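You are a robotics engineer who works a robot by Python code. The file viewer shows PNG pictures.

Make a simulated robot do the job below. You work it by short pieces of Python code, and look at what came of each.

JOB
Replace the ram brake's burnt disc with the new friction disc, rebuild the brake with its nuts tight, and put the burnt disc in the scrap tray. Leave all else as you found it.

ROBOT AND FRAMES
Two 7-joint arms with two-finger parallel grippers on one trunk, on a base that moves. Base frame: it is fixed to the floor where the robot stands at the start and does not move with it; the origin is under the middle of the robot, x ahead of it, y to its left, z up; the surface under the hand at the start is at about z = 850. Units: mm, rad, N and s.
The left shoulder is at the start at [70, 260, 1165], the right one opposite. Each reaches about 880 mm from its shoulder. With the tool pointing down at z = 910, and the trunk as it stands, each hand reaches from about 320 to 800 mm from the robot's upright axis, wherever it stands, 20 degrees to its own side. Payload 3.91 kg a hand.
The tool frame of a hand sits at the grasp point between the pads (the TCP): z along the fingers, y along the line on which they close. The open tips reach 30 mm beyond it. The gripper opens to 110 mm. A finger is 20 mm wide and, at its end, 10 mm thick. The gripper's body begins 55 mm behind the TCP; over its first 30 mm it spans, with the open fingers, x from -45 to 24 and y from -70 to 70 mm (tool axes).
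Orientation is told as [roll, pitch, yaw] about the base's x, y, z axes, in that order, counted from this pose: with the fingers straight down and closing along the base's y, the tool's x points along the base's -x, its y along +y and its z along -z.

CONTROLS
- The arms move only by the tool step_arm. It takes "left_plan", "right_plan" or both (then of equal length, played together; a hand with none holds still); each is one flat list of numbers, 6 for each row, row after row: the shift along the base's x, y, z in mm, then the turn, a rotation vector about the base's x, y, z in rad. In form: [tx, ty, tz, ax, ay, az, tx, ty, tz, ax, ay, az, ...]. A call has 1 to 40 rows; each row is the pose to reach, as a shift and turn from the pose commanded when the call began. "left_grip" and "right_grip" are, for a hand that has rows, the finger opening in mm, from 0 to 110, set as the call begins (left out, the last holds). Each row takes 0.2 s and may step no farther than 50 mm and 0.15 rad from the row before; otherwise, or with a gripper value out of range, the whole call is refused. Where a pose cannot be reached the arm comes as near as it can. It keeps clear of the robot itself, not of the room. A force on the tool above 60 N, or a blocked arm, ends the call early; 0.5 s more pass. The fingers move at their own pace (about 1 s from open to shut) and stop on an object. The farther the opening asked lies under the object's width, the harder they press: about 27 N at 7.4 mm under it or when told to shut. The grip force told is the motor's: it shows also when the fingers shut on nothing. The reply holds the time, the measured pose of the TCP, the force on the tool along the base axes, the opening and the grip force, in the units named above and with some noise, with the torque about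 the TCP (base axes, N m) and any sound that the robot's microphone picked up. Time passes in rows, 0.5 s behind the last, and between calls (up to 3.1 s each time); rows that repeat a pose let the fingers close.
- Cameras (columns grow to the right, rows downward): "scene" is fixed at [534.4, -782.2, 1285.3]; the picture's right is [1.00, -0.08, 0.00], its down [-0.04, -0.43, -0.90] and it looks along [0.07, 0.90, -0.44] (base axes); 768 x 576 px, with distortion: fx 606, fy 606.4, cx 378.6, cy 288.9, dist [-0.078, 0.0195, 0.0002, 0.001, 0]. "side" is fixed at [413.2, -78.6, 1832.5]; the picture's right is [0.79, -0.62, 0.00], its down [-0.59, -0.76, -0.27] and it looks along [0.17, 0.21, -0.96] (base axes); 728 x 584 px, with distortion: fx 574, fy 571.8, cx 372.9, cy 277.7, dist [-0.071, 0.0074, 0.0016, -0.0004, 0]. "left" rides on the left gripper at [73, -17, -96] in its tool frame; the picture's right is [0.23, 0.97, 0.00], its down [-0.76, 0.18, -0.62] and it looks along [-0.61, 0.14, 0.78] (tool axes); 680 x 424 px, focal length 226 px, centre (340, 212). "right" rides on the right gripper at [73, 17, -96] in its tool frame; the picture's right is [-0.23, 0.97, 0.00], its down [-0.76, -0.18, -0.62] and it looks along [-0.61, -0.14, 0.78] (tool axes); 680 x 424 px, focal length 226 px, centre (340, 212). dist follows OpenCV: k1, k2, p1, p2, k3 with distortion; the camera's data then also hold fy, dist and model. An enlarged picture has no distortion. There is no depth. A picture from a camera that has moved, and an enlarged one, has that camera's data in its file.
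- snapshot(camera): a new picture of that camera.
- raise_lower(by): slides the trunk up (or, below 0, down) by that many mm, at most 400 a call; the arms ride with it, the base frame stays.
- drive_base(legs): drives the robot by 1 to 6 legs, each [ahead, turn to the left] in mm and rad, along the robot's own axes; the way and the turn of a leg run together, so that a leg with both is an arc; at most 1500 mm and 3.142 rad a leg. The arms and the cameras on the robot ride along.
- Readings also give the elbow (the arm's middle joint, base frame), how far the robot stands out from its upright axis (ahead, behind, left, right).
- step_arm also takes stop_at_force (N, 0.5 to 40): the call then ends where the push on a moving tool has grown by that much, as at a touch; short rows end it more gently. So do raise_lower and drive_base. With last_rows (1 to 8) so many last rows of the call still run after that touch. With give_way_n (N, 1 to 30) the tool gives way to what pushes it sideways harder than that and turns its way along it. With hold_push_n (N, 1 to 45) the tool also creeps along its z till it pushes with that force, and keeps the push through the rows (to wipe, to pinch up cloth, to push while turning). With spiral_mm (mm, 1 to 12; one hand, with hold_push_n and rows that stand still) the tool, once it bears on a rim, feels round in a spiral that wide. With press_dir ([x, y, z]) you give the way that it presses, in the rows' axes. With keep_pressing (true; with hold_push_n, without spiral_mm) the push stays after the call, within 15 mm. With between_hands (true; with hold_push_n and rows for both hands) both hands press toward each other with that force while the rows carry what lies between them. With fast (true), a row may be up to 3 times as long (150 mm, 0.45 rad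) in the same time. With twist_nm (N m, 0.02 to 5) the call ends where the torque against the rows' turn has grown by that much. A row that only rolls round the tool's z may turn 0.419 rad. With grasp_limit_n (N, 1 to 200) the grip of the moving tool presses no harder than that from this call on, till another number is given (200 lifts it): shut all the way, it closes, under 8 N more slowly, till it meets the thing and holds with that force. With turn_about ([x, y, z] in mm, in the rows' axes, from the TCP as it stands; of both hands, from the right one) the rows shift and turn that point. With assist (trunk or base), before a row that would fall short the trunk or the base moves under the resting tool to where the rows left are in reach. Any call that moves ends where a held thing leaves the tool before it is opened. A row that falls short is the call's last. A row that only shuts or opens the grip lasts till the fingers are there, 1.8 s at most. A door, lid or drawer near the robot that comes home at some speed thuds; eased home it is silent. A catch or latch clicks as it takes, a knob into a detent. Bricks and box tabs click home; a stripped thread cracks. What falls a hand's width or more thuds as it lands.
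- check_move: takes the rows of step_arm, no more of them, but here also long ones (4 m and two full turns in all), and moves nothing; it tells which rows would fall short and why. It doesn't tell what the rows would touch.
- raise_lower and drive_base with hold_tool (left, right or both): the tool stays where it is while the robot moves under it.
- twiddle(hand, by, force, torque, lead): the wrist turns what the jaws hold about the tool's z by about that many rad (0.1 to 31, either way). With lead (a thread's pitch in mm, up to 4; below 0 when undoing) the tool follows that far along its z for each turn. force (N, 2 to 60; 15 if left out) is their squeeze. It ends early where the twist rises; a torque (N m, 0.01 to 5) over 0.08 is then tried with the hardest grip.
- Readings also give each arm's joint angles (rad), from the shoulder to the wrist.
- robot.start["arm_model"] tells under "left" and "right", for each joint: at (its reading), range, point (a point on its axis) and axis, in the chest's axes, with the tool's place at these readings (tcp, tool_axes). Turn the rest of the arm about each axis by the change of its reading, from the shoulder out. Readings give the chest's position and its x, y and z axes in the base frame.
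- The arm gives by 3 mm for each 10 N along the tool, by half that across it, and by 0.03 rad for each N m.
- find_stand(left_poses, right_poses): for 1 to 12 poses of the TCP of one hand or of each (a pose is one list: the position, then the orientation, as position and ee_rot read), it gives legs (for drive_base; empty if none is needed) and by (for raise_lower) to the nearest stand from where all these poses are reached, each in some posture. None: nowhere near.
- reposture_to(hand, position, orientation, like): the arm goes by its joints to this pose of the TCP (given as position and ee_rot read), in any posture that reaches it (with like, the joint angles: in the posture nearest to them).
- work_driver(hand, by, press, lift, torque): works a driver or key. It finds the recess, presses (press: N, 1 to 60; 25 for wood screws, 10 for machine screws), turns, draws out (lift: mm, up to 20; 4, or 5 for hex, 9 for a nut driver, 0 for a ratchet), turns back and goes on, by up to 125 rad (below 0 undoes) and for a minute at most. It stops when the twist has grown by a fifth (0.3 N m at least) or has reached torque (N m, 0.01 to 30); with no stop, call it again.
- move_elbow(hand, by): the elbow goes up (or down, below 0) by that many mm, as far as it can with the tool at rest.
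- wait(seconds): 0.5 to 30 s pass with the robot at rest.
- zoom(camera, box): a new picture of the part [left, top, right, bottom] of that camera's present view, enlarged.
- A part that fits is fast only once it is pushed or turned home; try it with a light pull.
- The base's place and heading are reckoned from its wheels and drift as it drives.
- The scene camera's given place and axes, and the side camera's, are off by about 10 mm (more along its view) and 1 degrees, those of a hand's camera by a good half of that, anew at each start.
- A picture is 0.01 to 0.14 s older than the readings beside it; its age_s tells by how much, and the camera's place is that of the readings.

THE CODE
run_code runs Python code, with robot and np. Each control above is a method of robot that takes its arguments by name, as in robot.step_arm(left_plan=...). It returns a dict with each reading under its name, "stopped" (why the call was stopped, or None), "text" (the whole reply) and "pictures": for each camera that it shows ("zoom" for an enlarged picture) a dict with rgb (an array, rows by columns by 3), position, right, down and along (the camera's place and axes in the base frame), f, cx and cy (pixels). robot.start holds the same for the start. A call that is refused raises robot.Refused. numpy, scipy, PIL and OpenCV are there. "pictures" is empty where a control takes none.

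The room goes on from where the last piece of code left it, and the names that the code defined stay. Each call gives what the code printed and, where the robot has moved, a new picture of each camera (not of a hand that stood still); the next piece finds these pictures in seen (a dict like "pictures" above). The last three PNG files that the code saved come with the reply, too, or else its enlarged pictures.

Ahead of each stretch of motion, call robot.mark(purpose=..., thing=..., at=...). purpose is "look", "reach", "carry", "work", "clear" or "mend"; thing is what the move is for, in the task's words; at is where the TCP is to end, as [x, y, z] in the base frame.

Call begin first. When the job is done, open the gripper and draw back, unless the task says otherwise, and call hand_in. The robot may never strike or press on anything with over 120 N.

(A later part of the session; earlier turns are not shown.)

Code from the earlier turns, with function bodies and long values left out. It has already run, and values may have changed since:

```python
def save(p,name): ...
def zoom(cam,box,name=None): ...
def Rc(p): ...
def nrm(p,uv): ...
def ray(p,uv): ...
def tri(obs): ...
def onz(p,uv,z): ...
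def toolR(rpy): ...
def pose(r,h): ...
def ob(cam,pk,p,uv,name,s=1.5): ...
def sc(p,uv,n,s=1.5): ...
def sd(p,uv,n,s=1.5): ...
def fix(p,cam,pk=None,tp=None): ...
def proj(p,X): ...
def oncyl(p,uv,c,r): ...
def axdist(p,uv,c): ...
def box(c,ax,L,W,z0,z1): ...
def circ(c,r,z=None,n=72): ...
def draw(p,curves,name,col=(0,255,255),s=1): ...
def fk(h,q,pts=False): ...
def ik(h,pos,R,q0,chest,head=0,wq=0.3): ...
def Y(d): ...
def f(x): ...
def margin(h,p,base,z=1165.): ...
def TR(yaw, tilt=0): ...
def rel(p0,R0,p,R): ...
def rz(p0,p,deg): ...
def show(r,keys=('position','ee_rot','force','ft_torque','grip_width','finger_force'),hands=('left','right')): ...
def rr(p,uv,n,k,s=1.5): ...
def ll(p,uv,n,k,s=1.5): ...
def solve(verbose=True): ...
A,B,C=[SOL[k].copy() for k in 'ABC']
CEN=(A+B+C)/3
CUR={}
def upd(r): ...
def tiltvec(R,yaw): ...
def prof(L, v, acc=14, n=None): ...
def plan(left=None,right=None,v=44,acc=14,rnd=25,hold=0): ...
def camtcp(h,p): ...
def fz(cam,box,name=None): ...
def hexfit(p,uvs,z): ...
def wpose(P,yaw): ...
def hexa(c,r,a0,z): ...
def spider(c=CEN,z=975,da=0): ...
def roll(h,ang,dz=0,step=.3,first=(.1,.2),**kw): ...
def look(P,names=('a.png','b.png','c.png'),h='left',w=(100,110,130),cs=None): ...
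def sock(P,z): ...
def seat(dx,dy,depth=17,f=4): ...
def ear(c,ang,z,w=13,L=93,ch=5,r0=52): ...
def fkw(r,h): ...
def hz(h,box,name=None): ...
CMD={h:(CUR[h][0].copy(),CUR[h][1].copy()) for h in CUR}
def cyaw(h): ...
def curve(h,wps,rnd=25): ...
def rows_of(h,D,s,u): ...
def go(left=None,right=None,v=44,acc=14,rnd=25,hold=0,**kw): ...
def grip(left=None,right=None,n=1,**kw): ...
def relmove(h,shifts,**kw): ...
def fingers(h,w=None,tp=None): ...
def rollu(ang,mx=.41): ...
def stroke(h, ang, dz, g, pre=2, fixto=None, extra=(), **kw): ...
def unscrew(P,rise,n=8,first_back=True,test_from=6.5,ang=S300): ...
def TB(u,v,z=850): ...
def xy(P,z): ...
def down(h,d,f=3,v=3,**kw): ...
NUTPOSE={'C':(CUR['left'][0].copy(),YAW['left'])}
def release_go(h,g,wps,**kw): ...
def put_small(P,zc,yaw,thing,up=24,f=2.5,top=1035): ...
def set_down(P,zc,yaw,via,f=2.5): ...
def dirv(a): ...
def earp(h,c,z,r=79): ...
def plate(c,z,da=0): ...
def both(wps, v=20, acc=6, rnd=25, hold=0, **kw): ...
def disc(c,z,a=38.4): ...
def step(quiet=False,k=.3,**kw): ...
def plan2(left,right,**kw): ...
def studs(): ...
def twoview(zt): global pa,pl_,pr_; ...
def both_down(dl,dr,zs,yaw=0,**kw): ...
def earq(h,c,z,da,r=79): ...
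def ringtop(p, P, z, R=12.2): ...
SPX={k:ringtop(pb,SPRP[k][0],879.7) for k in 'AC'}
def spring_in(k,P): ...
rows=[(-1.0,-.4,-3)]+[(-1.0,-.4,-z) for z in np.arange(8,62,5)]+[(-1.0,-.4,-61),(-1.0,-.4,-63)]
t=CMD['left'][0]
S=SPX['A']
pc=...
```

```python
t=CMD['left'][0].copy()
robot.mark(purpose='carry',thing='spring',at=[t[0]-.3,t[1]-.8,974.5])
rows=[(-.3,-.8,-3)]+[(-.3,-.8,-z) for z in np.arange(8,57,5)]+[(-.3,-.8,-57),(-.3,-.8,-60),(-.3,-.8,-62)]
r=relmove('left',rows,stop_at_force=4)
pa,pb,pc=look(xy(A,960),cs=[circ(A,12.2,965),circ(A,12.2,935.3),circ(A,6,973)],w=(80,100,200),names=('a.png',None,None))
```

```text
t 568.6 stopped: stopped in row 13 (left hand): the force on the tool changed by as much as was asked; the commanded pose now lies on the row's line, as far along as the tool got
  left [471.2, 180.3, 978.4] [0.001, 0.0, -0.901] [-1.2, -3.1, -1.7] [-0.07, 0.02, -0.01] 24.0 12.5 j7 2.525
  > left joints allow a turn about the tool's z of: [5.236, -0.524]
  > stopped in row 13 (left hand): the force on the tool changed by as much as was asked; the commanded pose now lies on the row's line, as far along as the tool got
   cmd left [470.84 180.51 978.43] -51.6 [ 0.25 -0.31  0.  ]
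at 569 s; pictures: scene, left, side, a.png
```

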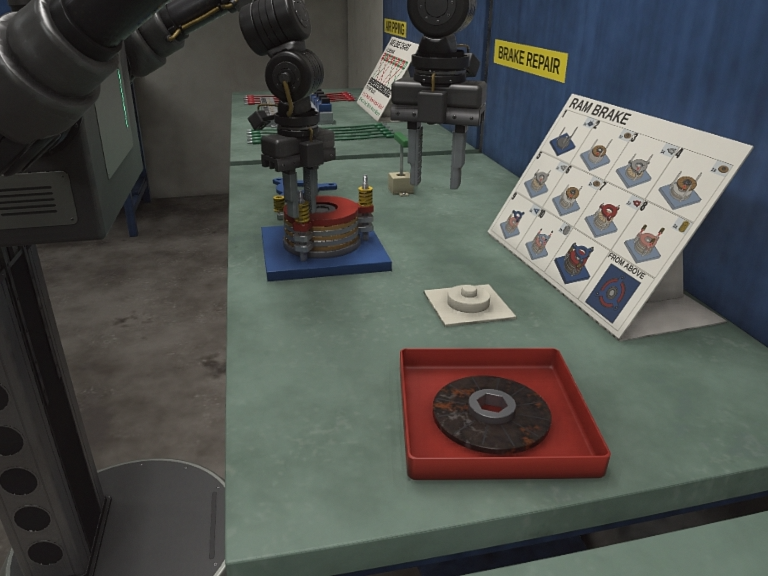

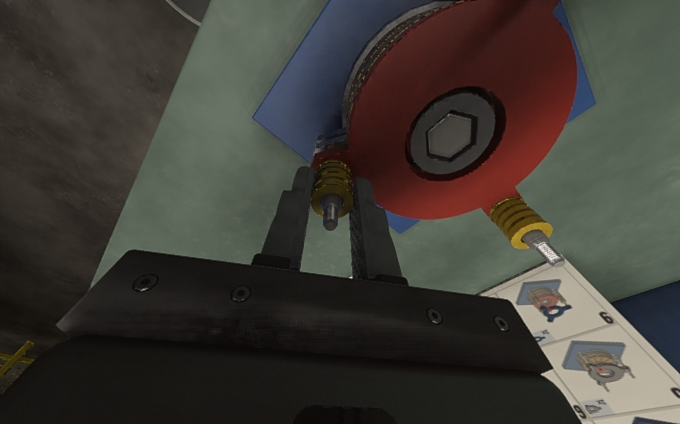

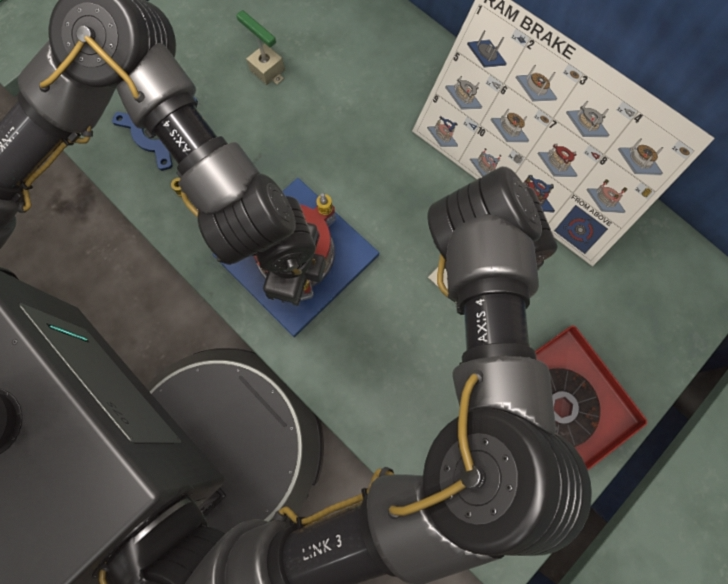

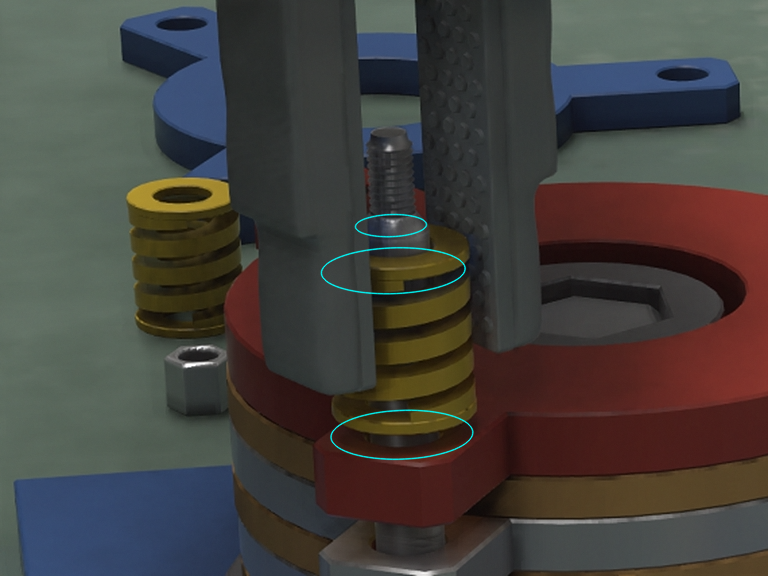

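```python
r=relmove('left',[(-.3,-.5,-1.5),(-.3,-.5,-3.3)],quiet=True);print(r['left_position'],r['left_force'])
robot.mark(purpose='reach',thing='spring',at=list(xy(SPX['C'],889)))
t=CMD['left'][0]
r=release_go('left',39,[(xy(t,1048),-51.6),(xy(SPX['C'],1048),-51.6),(xy(SPX['C'],920),-51.6)],rnd=[25,60],hold=1,k=.4)
S=SPX['C']
pa,pb,pc=look(xy(S,880),cs=[circ(S,12.2,879.7),circ(S,7,879.7),circ(S,12.2,849.7)],w=(80,100,170),names=('a.png',None,'c.png'))
print(ringtop(pc,S,879.7),S)
```

```text
[470.7, 180.8, 977.3] [-0.6, -0.6, -0.4]
t 573.4 stopped: None
  left [404.4, 491.5, 922.1] [0.001, 0.002, -0.901] [0.1, 0.2, -0.8] [0.03, 0.02, -0.02] 39.0 0.0 j7 2.101
  > left joints allow a turn about the tool's z of: [5.061, -0.873]
   cmd left [404.25 492.1  920.84] -51.6 [ 0.88  0.18 -0.  ]
[404.9 490.5] [404.15 492.5 ]
at 573 s; pictures: scene, left, side, a.png, c.png
```

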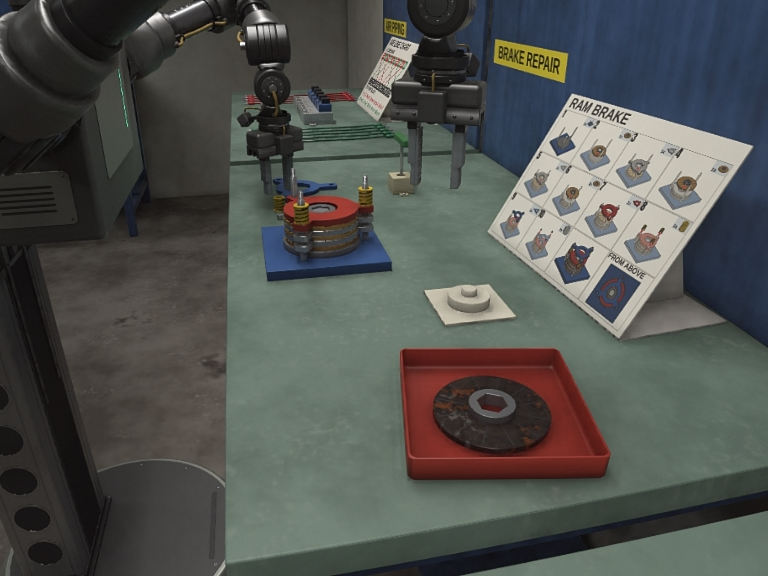

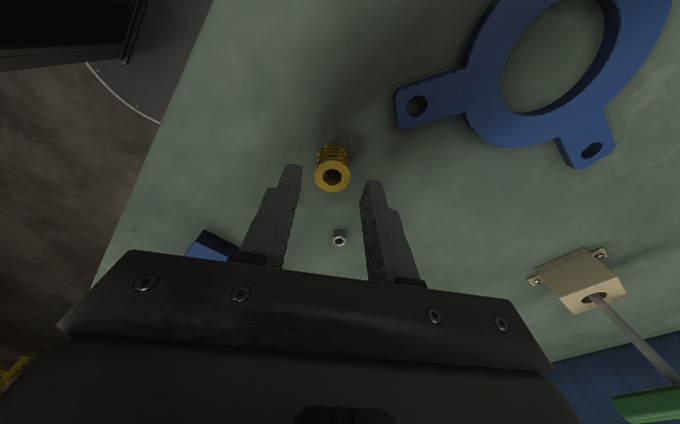

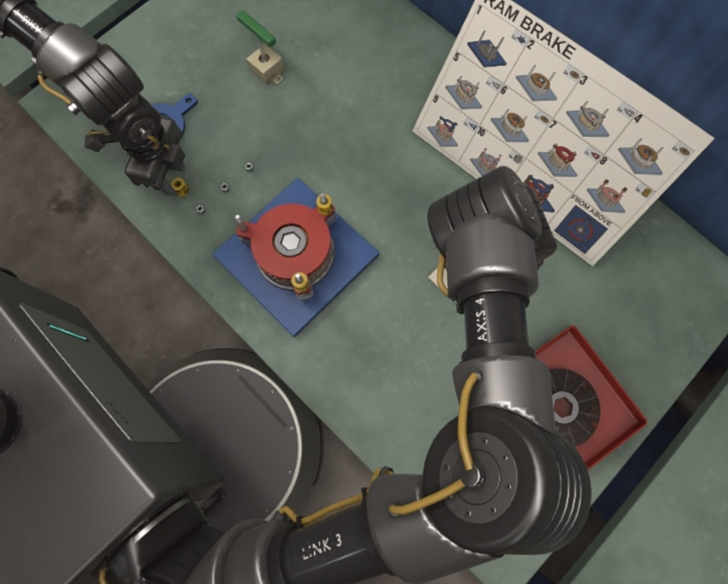

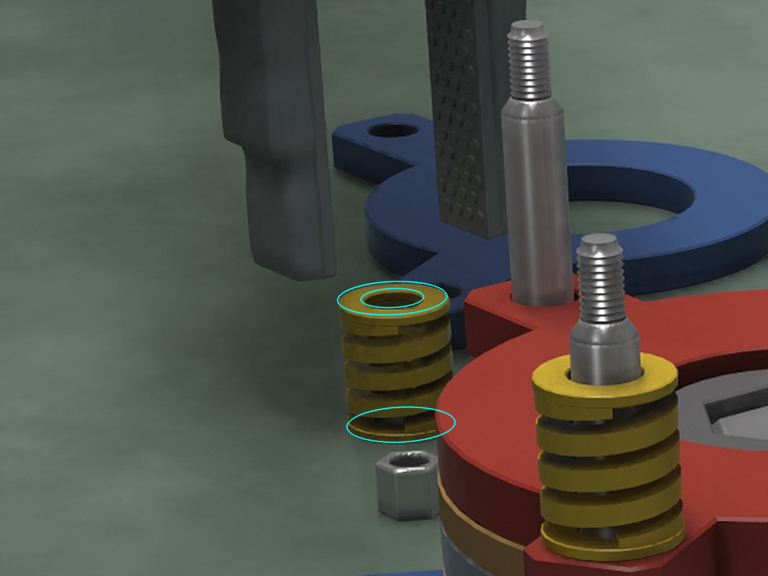

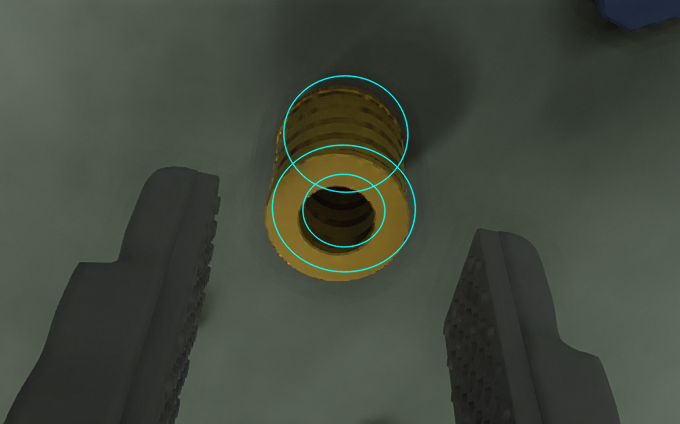

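```python
SPX['C']=np.array([404.7,491.2])
z0,off=spring_in('C',C)
```

```text
[405.0, 490.6, 890.6] 23.9
t 579.1 stopped: None
  left [451.6, 319.4, 1035.8] [0.0, 0.002, -0.901] [1.0, -0.4, -0.6] [0.04, 0.01, -0.01] 23.9 13.4 j7 2.428
  > left joints allow a turn about the tool's z of: [5.411, -0.524]
   cmd left [ 451.23  318.67 1035.68] -51.6 [ 0.63  0.5  -0.  ]
spring offset [0.5  1.25]
at 579 s; pictures: scene, left, side, a.png, c.png
```

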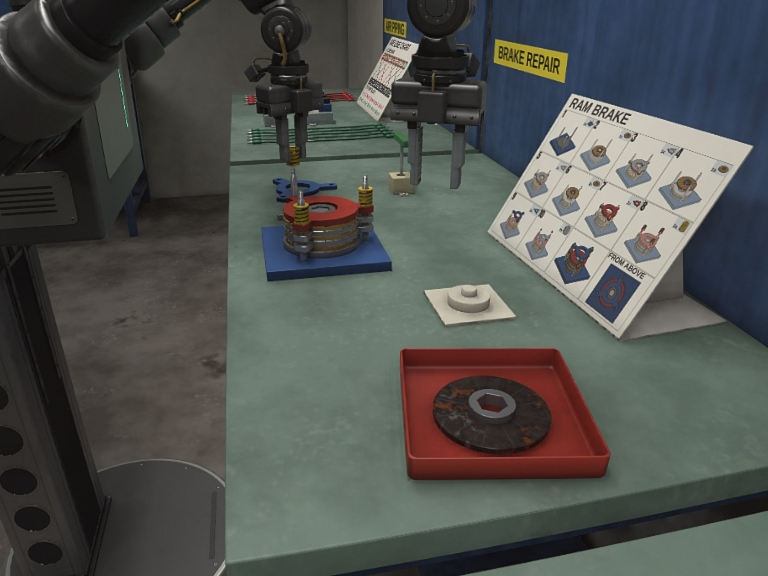

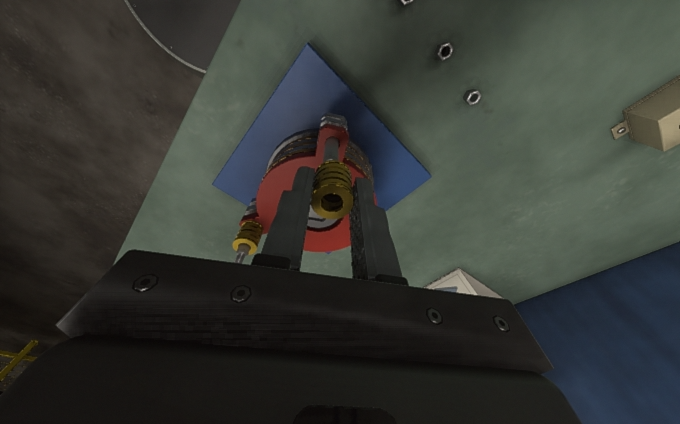

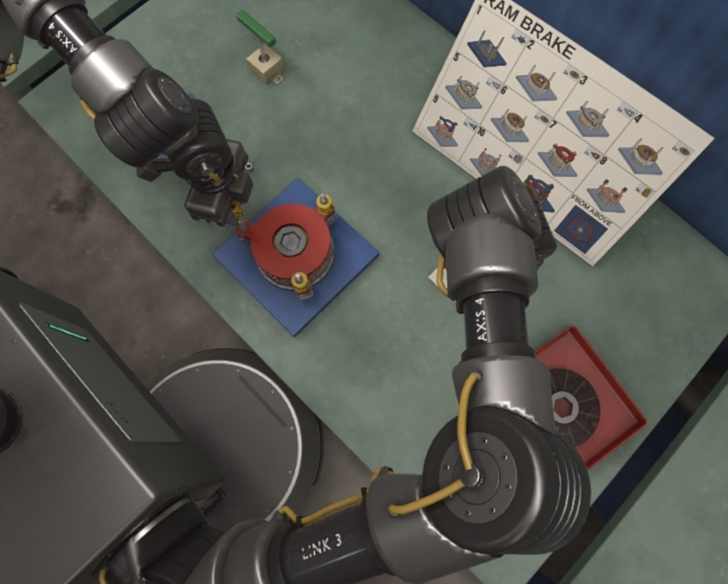

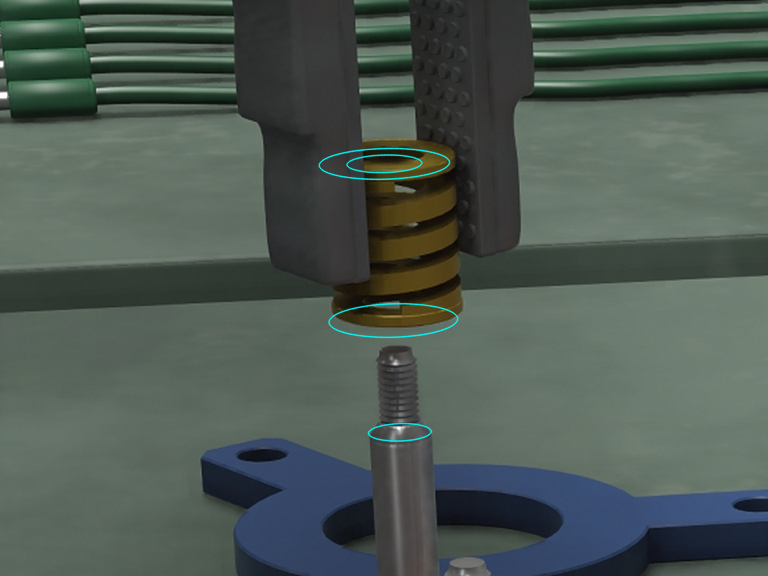

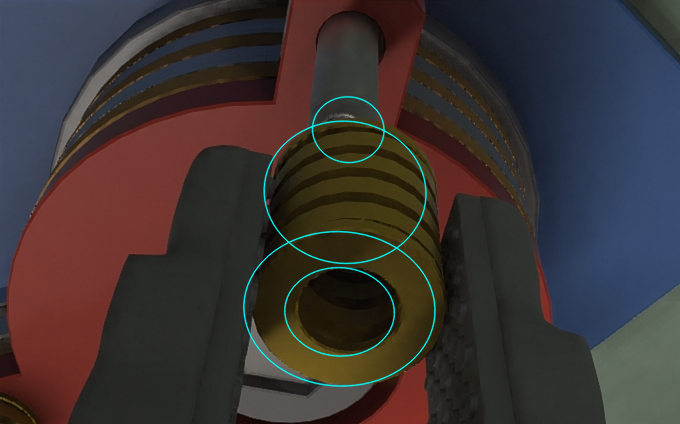

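```python
t=CMD['left'][0].copy()
dx,dy=-.5,-.9
robot.mark(purpose='carry',thing='spring',at=[t[0]+dx,t[1]+dy,975.5])
rows=[(dx,dy,-3)]+[(dx,dy,-z) for z in np.arange(8,59,5)]+[(dx,dy,-60),(dx,dy,-62)]
r=relmove('left',rows,stop_at_force=5)
pa,pb,pc=look(xy(C,960),cs=[circ(C,12.2,965),circ(C,12.2,935.3),circ(C,6,973)],w=(80,100,200),names=('a.png',None,None))
```

```text
t 582.7 stopped: stopped in row 14 (left hand): the force on the tool changed by as much as was asked; the commanded pose now lies on the row's line, as far along as the tool got
  left [451.0, 317.5, 976.1] [0.0, 0.002, -0.901] [-0.3, -1.2, 0.1] [-0.05, 0.01, -0.02] 23.9 13.3 j7 2.45
  > left joints allow a turn about the tool's z of: [5.411, -0.524]
  > stopped in row 14 (left hand): the force on the tool changed by as much as was asked; the commanded pose now lies on the row's line, as far along as the tool got
   cmd left [450.73 317.77 976.1 ] -51.6 [ 0.63  0.5  -0.  ]
at 583 s; pictures: scene, left, side, a.png
```

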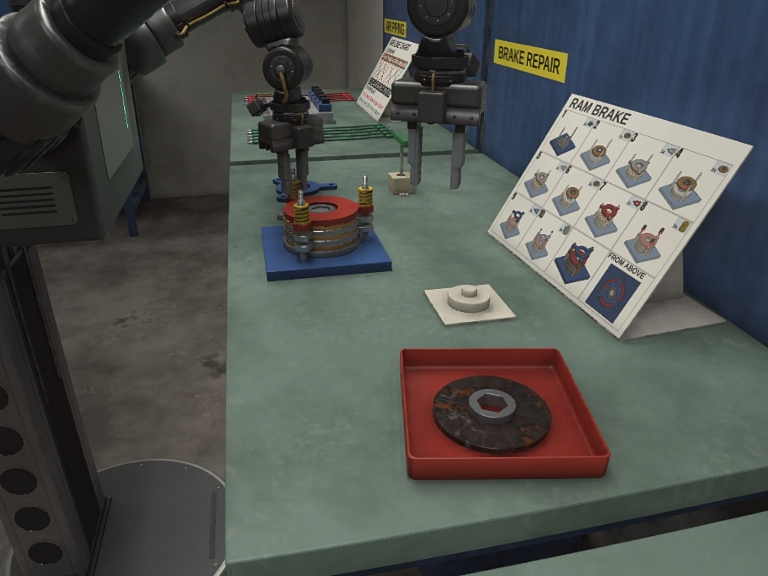

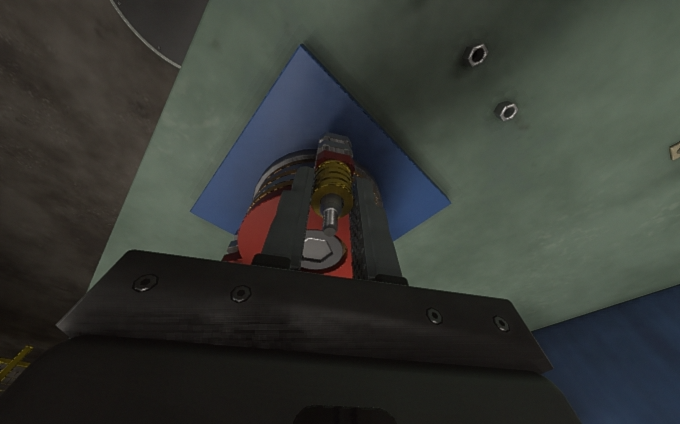

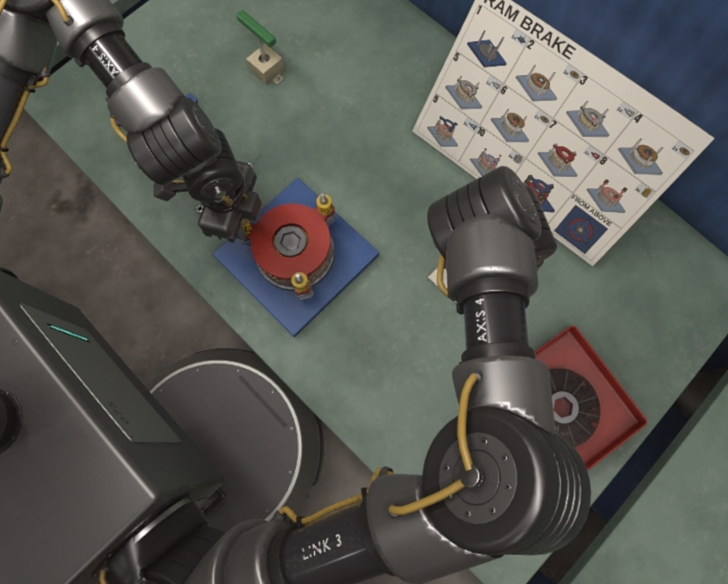

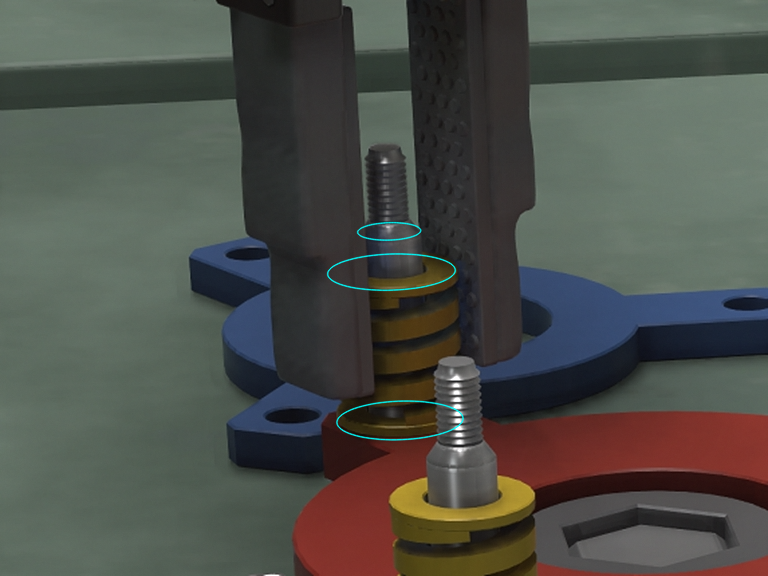

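```python
SPc=np.array([435.6,635.2])
robot.mark(purpose='reach',thing='blue spider plate',at=list(xy(SPc,880.5)))
t=CMD['left'][0]
r=release_go('left',110,[(xy(t,1040),-51.6),(xy(SPc,1040),-51.6),(xy(SPc,905),-51.6)],rnd=[25,70],hold=1,k=.4)
pa,pb,pc=look(xy(SPc,860),cs=spider(SPc,859.6,0)+fingers('left'),w=(130,160,400),names=('a.png',None,'c.png'))
```

```text
t 587.3 stopped: None
  left [436.7, 635.0, 901.5] [-0.002, -0.001, -0.899] [0.7, -0.1, 0.4] [0.02, -0.03, 0.01] 109.4 0.0 j7 1.473
  > left joints allow a turn about the tool's z of: [4.363, -1.396]
   cmd left [436.04 635.12 903.6 ] -51.6 [-0.81  0.38 -0.  ]
at 587 s; pictures: scene, left, side, a.png, c.png
```

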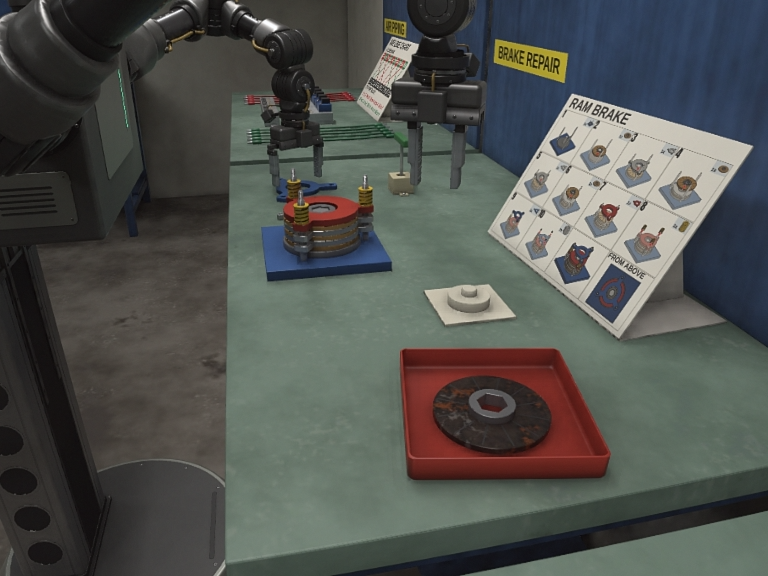

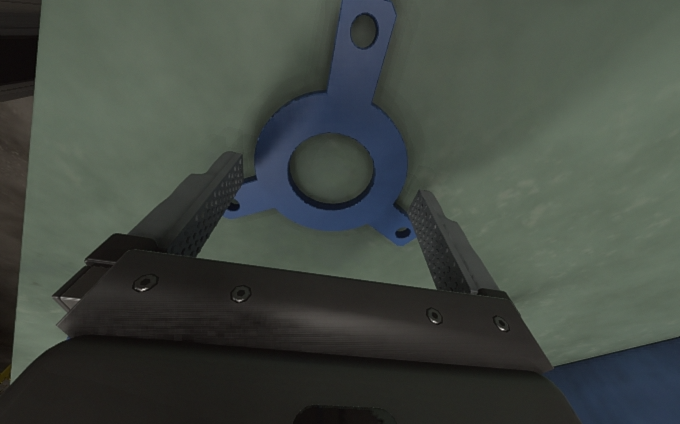

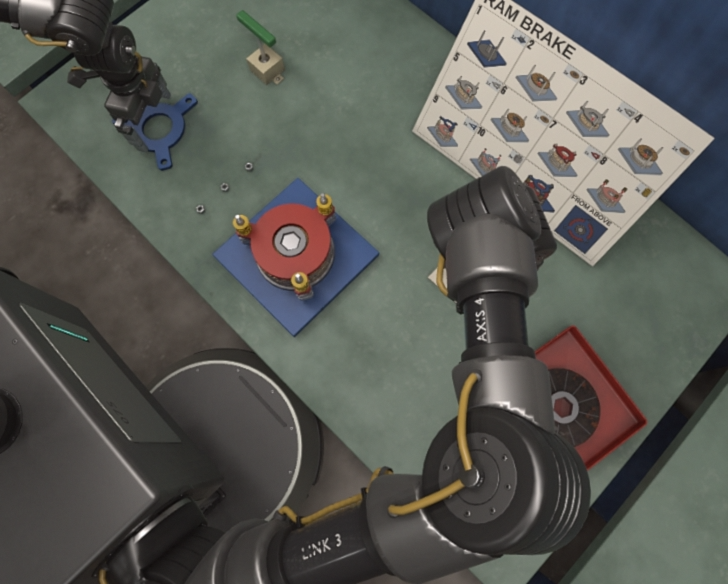

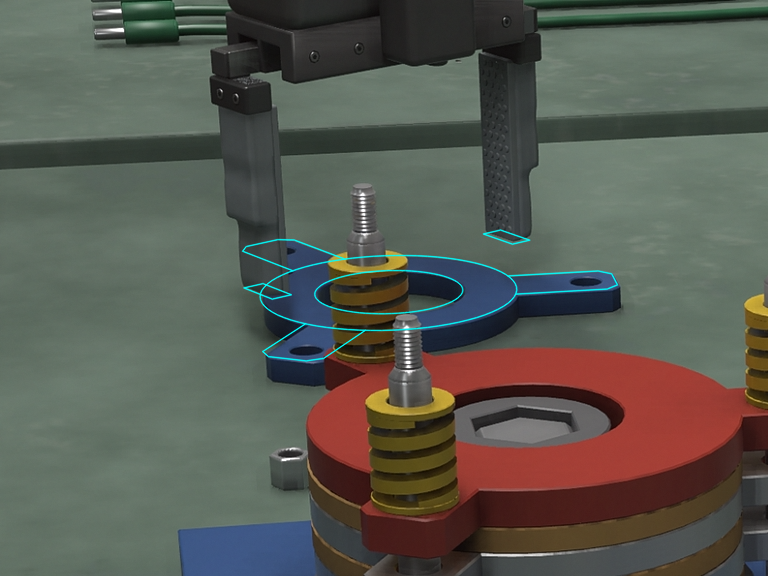

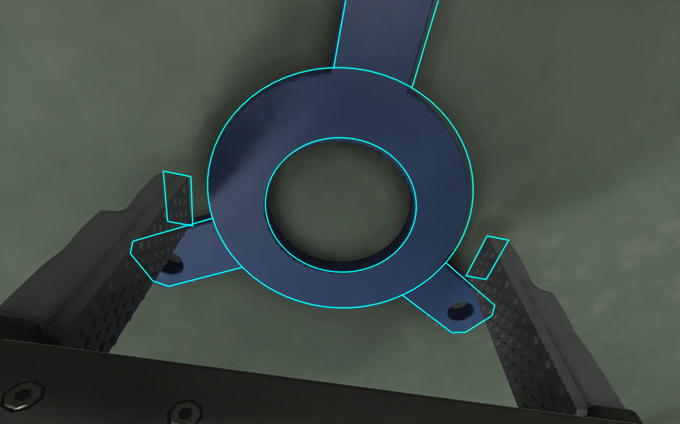

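```python
r=go(left=[((435.2,634.9,880.8),-51.6)],v=10,acc=5,stop_at_force=6)
assert not r['stopped']
r=grip(left=0)
assert 100<r['left_grip_width']<106
G0=np.array(r['left_position'])
robot.mark(purpose='carry',thing='blue spider plate',at=list(xy(CEN,995.3)))
t=CMD['left'][0]
r=go(left=[(xy(t,1050),-51.6),(xy(CEN,1050),-51.6),(xy(CEN,1027),-51.6)],rnd=[50,12],v=34,acc=8,hold=1,k=.4)
zt=859.6+r['left_position'][2]-G0[2]
pa,pb,pc=look(xy(CEN,995),cs=spider(CEN,zt,0)+[circ(P,7,zt) for P in (A,B,C)]+[circ(P,3,989.1) for P in (A,B,C)],w=(130,160,420),names=('a.png',None,'c.png'))
```

```text
t 588.9 stopped: None
  left [434.6, 636.2, 881.1] [0.0, -0.003, -0.901] [0.0, -0.6, 0.9] [0.0, -0.01, 0.0] 109.4 0.0 j7 1.461
  > left joints allow a turn about the tool's z of: [4.363, -1.571]
   cmd left [435.02 635.29 880.89] -51.6 [-0.71 -0.56 -0.  ]
t 590.3 stopped: None
  left [434.7, 636.6, 880.8] [-0.002, -0.002, -0.899] [0.0, 1.0, 1.9] [-0.2, 0.21, -0.08] 104.0 27.0 j7 1.461
  > left joints allow a turn about the tool's z of: [4.363, -1.571]
   cmd left [435.02 635.29 880.89] -51.6 [-0.71 -0.56 -0.  ]
t 594.9 stopped: None
  left [501.8, 254.8, 1026.8] [-0.002, 0.0, -0.901] [-0.1, 0.3, -6.3] [-0.01, 0.03, -0.02] 104.0 27.0 j7 2.351
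  > left joints allow a turn about the tool's z of: [5.585, -0.698]
   cmd left [ 501.02  255.16 1027.  ] -51.6 [-0.5   0.63  0.  ]
at 595 s; pictures: scene, left, side, a.png, c.png
```

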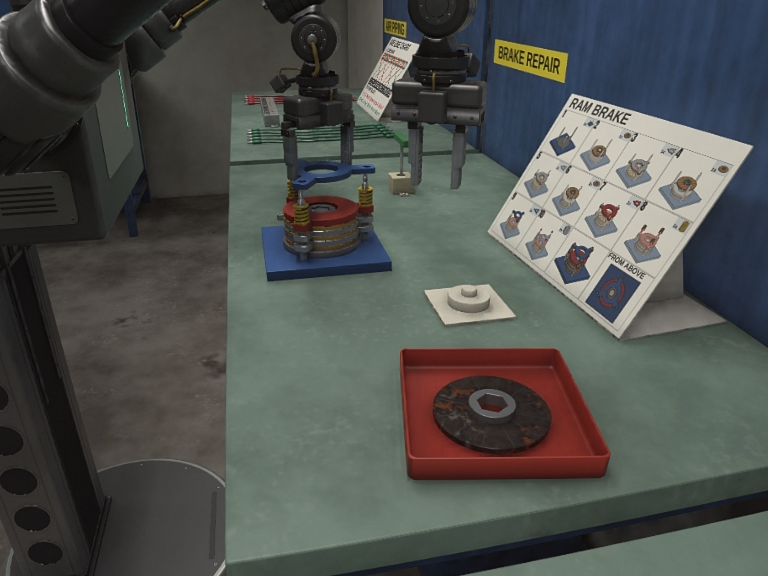

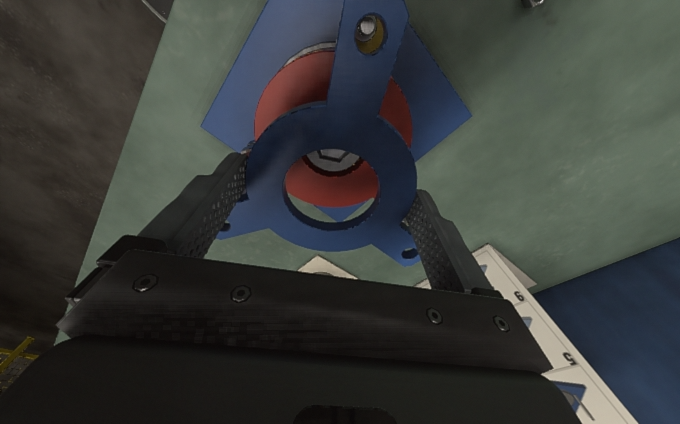

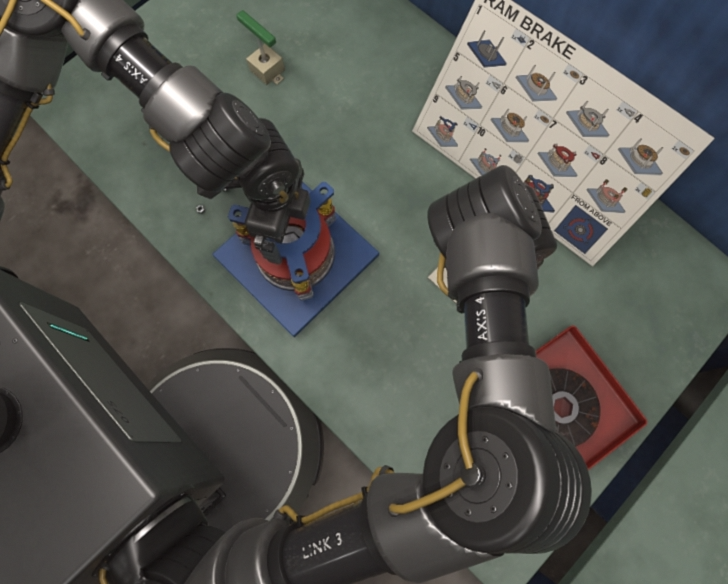

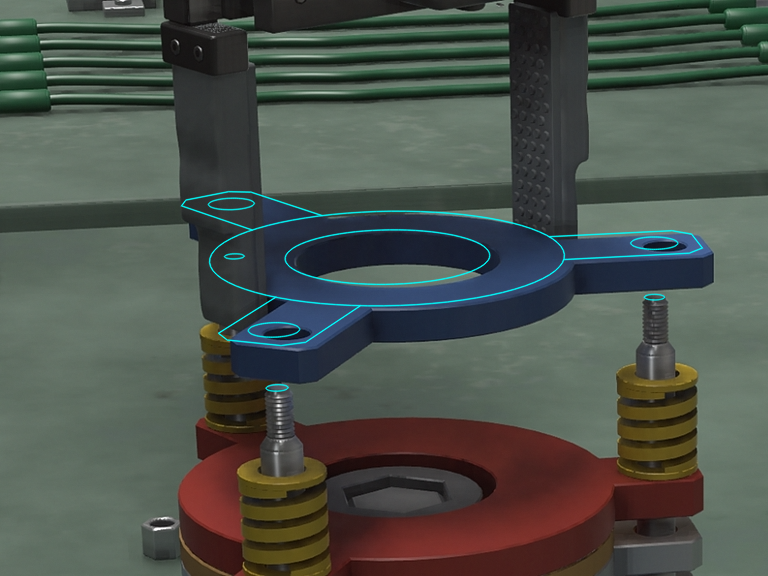

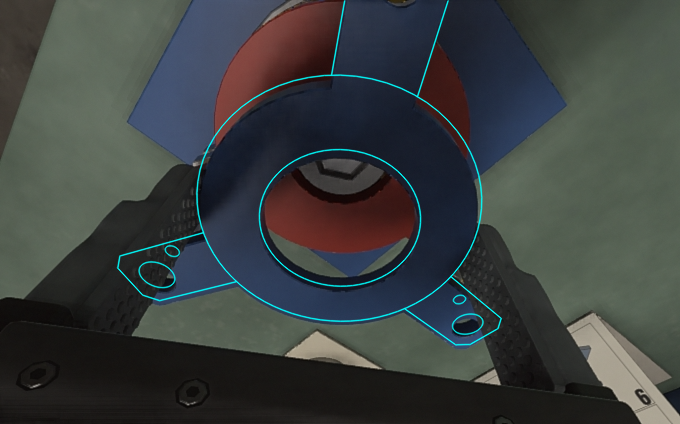

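```python
cs=[circ(P,7,zt) for P in (A,B,C)]+[circ(P,3,989.1) for P in (A,B,C)]
p1=look(xy(C,1000),cs=cs,w=(60,60,100),names=(None,None,'c.png'))[2]
p2=look(xy(A,1000),cs=cs,w=(50,60,100),names=('a.png',None,None))[0]
p3=look(xy(B,1000),cs=cs,w=(50,60,100),names=('b.png',None,None))[0]
print(zt)
```

```text
1005.6000000000001
at 595 s; pictures: c.png, a.png, b.png
```

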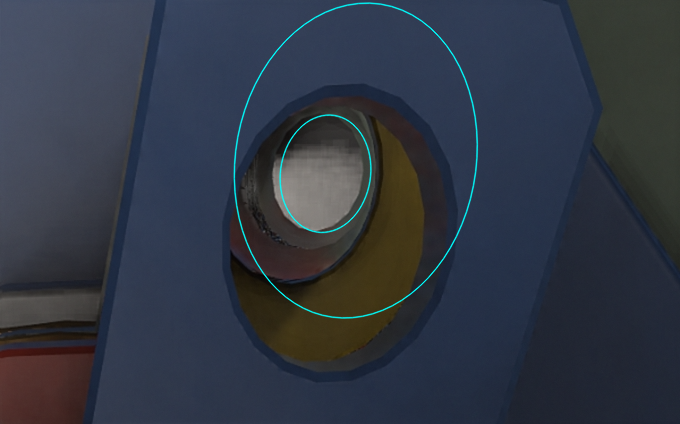

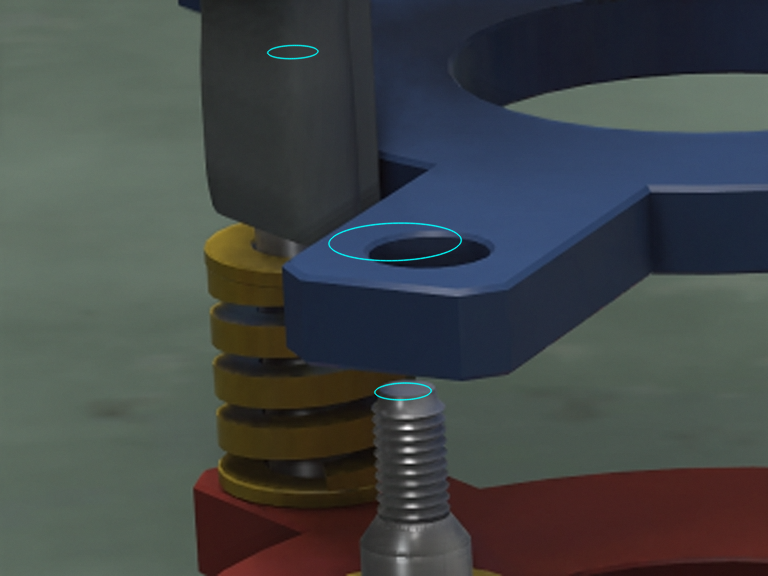

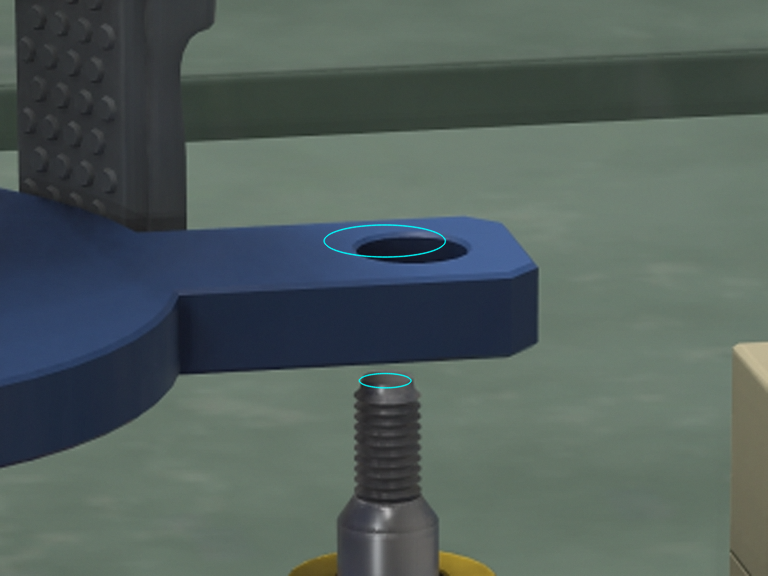

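```python
hC=onz(p1,(340,232),zt) if True else None
sC=onz(p1,(317,173),989.1)
print('C hole',hC,'stud',sC,np.array(hC)[:2]-np.array(sC)[:2])
for p,P,uv,suv in ((p2,A,(429,249),(407,391)),(p3,B,(411,247),(387,381))):
    print(P,onz(p,uv,zt),onz(p,suv,989.1))
    u0=proj(p,xy(P,zt))[0];ux=proj(p,xy(P,zt)+[1,0,0])[0]-u0;uy=proj(p,xy(P,zt)+[0,1,0])[0]-u0;uz=proj(p,xy(P,zt)+[0,0,1])[0]-u0
    print(np.array(uv)-u0,np.array(suv)-proj(p,xy(P,989.1))[0],ux,uy,uz)
print(CUR['left'][0],CMD['left'][0],G0)
```

```text
C hole [ 452.88  315.89 1005.6 ] stud [450.59 317.82 989.1 ] [ 2.28 -1.93]
[470.9  181.04 989.06] [ 474.68  178.01 1005.6 ] [471.37 181.01 989.1 ]
[34.34  7.73] [4.44 0.04] [ 9.43 -0.12] [ 0.47 -2.68] [-0.48 -9.15]
[579.64 266.95 989.09] [ 582.59  263.96 1005.6 ] [579.9  266.59 989.1 ]
[26.76  6.59] [2.33 0.85] [ 8.64 -0.09] [-0.41 -2.28] [-0.03 -8.53]
[ 501.8  254.8 1026.8] [ 501.02  255.16 1027.  ] [434.7 636.6 880.8]
at 595 s; pictures: none, as the robot has not moved
```

```python
dx,dy,da=-2.4,1.7,-.005
rows=[(dx*.7,dy*.7,-1,0,0,da),(dx,dy,-3,0,0,da)]+[(dx,dy,-z,0,0,da) for z in (7,11,15,18,21,24,27,29,31,33,35)]
r=relmove('left',rows,stop_at_force=8)
zt=859.6+r['left_position'][2]-G0[2];print(zt)
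pa,pb,pc=look(xy(CEN,975),cs=spider(CEN,975,0)+[circ(P,7,975) for P in (A,B,C)],w=(130,160,420),names=('a.png',None,None))
```

```text
t 598.3 stopped: stopped in row 13 (left hand): the force on the tool changed by as much as was asked; the commanded pose now lies on the row's line, as far along as the tool got
  left [498.6, 258.3, 997.1] [-0.002, -0.004, -0.902] [3.2, -0.7, -5.3] [-0.06, 0.07, 0.05] 104.0 26.8 j7 2.372
  > left joints allow a turn about the tool's z of: [5.585, -0.698]
  > stopped in row 13 (left hand): the force on the tool changed by as much as was asked; the commanded pose now lies on the row's line, as far along as the tool got
   cmd left [498.62 256.86 997.05] -51.9 [-0.49  0.63  0.  ]
975.9000000000001
at 598 s; pictures: scene, left, side, a.png
```

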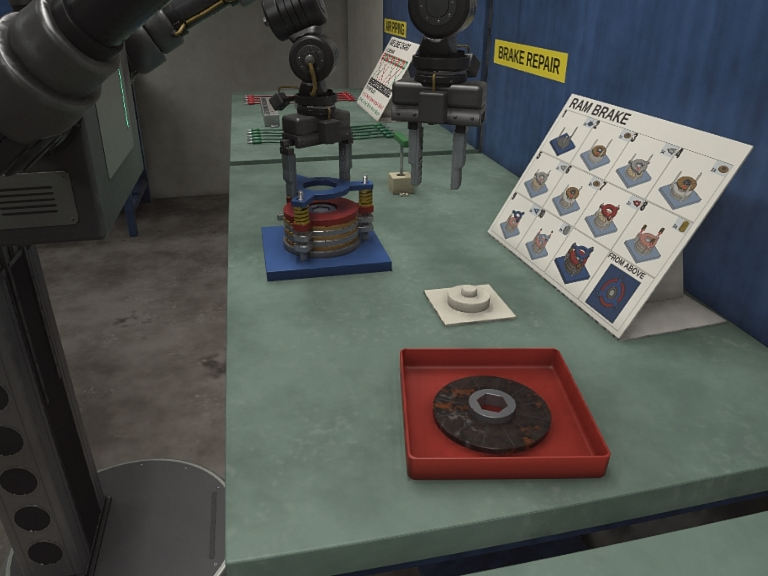

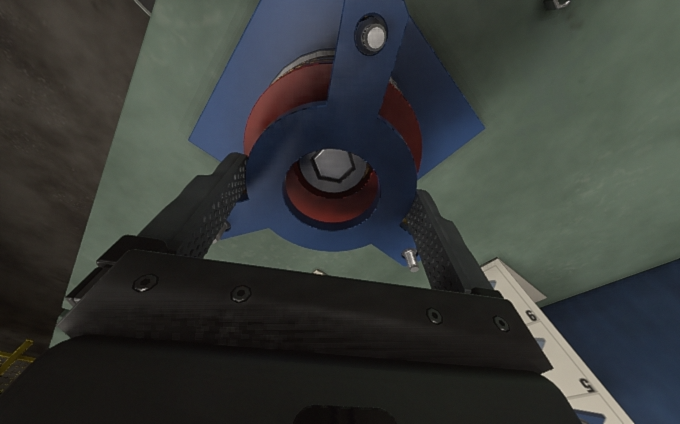

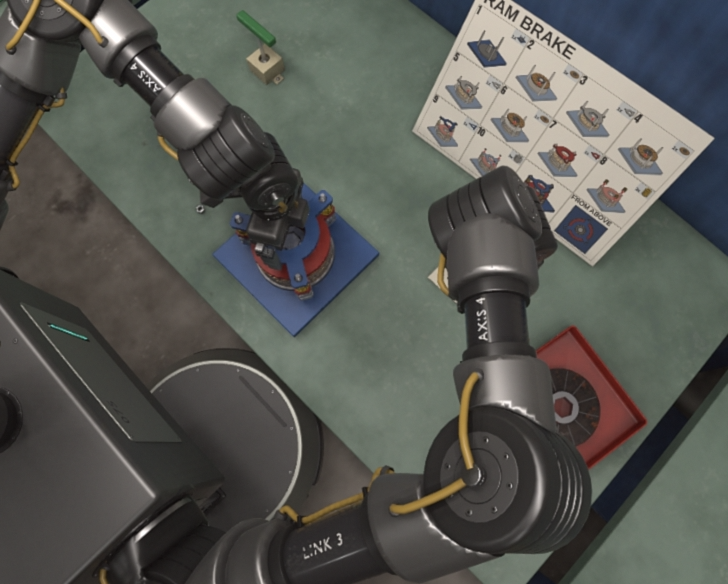

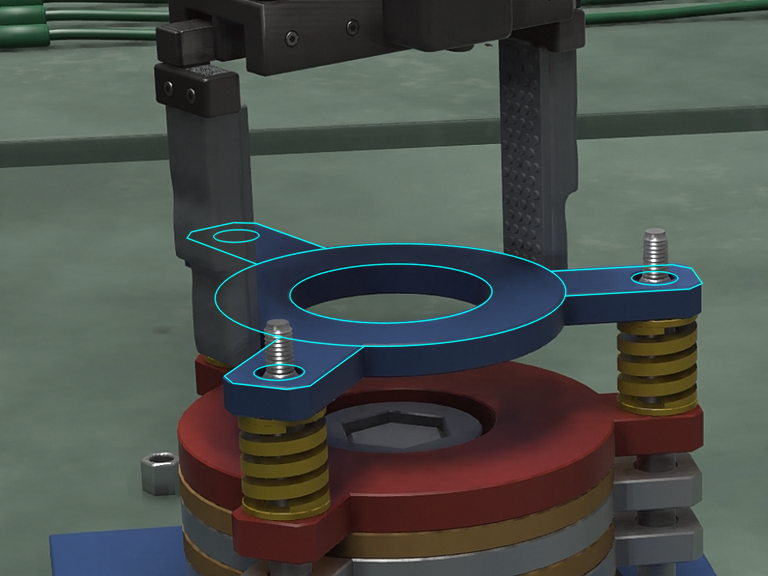

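```python
print(NUTPOSE)
N=np.array([410.8,434.3])
robot.mark(purpose='clear',thing='blue spider plate',at=list(xy(CEN,1040)))
t=CMD['left'][0]
r=release_go('left',110,[(xy(t,1030),-51.6)],v=24,acc=12,quiet=True)
robot.mark(purpose='reach',thing='nut',at=list(xy(N,881.5)))
t=CMD['left'][0]
r=go(left=[(xy(t,1052),-51.6),(xy(N,1045),-51.6),(xy(N,900),-51.6)],rnd=[15,50],hold=1,k=.4,left_grip=26)
pa,pb,pc=look(xy(N,860),cs=[hexa(N,7.5,8.4,861.6),hexa(N,7.5,8.4,849.6)]+fingers('left'),w=(70,100,120),names=('a.png',None,'c.png'))
```

```text
{'C': (array([410.8, 434.3, 882. ]), np.float64(-51.56620156177409)), 'A': (array([471. , 443.6, 880.3]), np.float64(-51.56620156177409)), 'B': (array([530.1, 452.3, 881. ]), np.float64(-51.27972266420868))}
t 603.1 stopped: None
  left [410.2, 434.1, 896.6] [0.0, -0.002, -0.902] [-0.9, 0.9, 0.0] [0.02, -0.01, -0.02] 26.4 0.1 j7 2.269
  > left joints allow a turn about the tool's z of: [5.236, -0.698]
   cmd left [410.8 434.3 900. ] -51.6 [-0.  0. -0.]
at 603 s; pictures: scene, left, side, a.png, c.png
```

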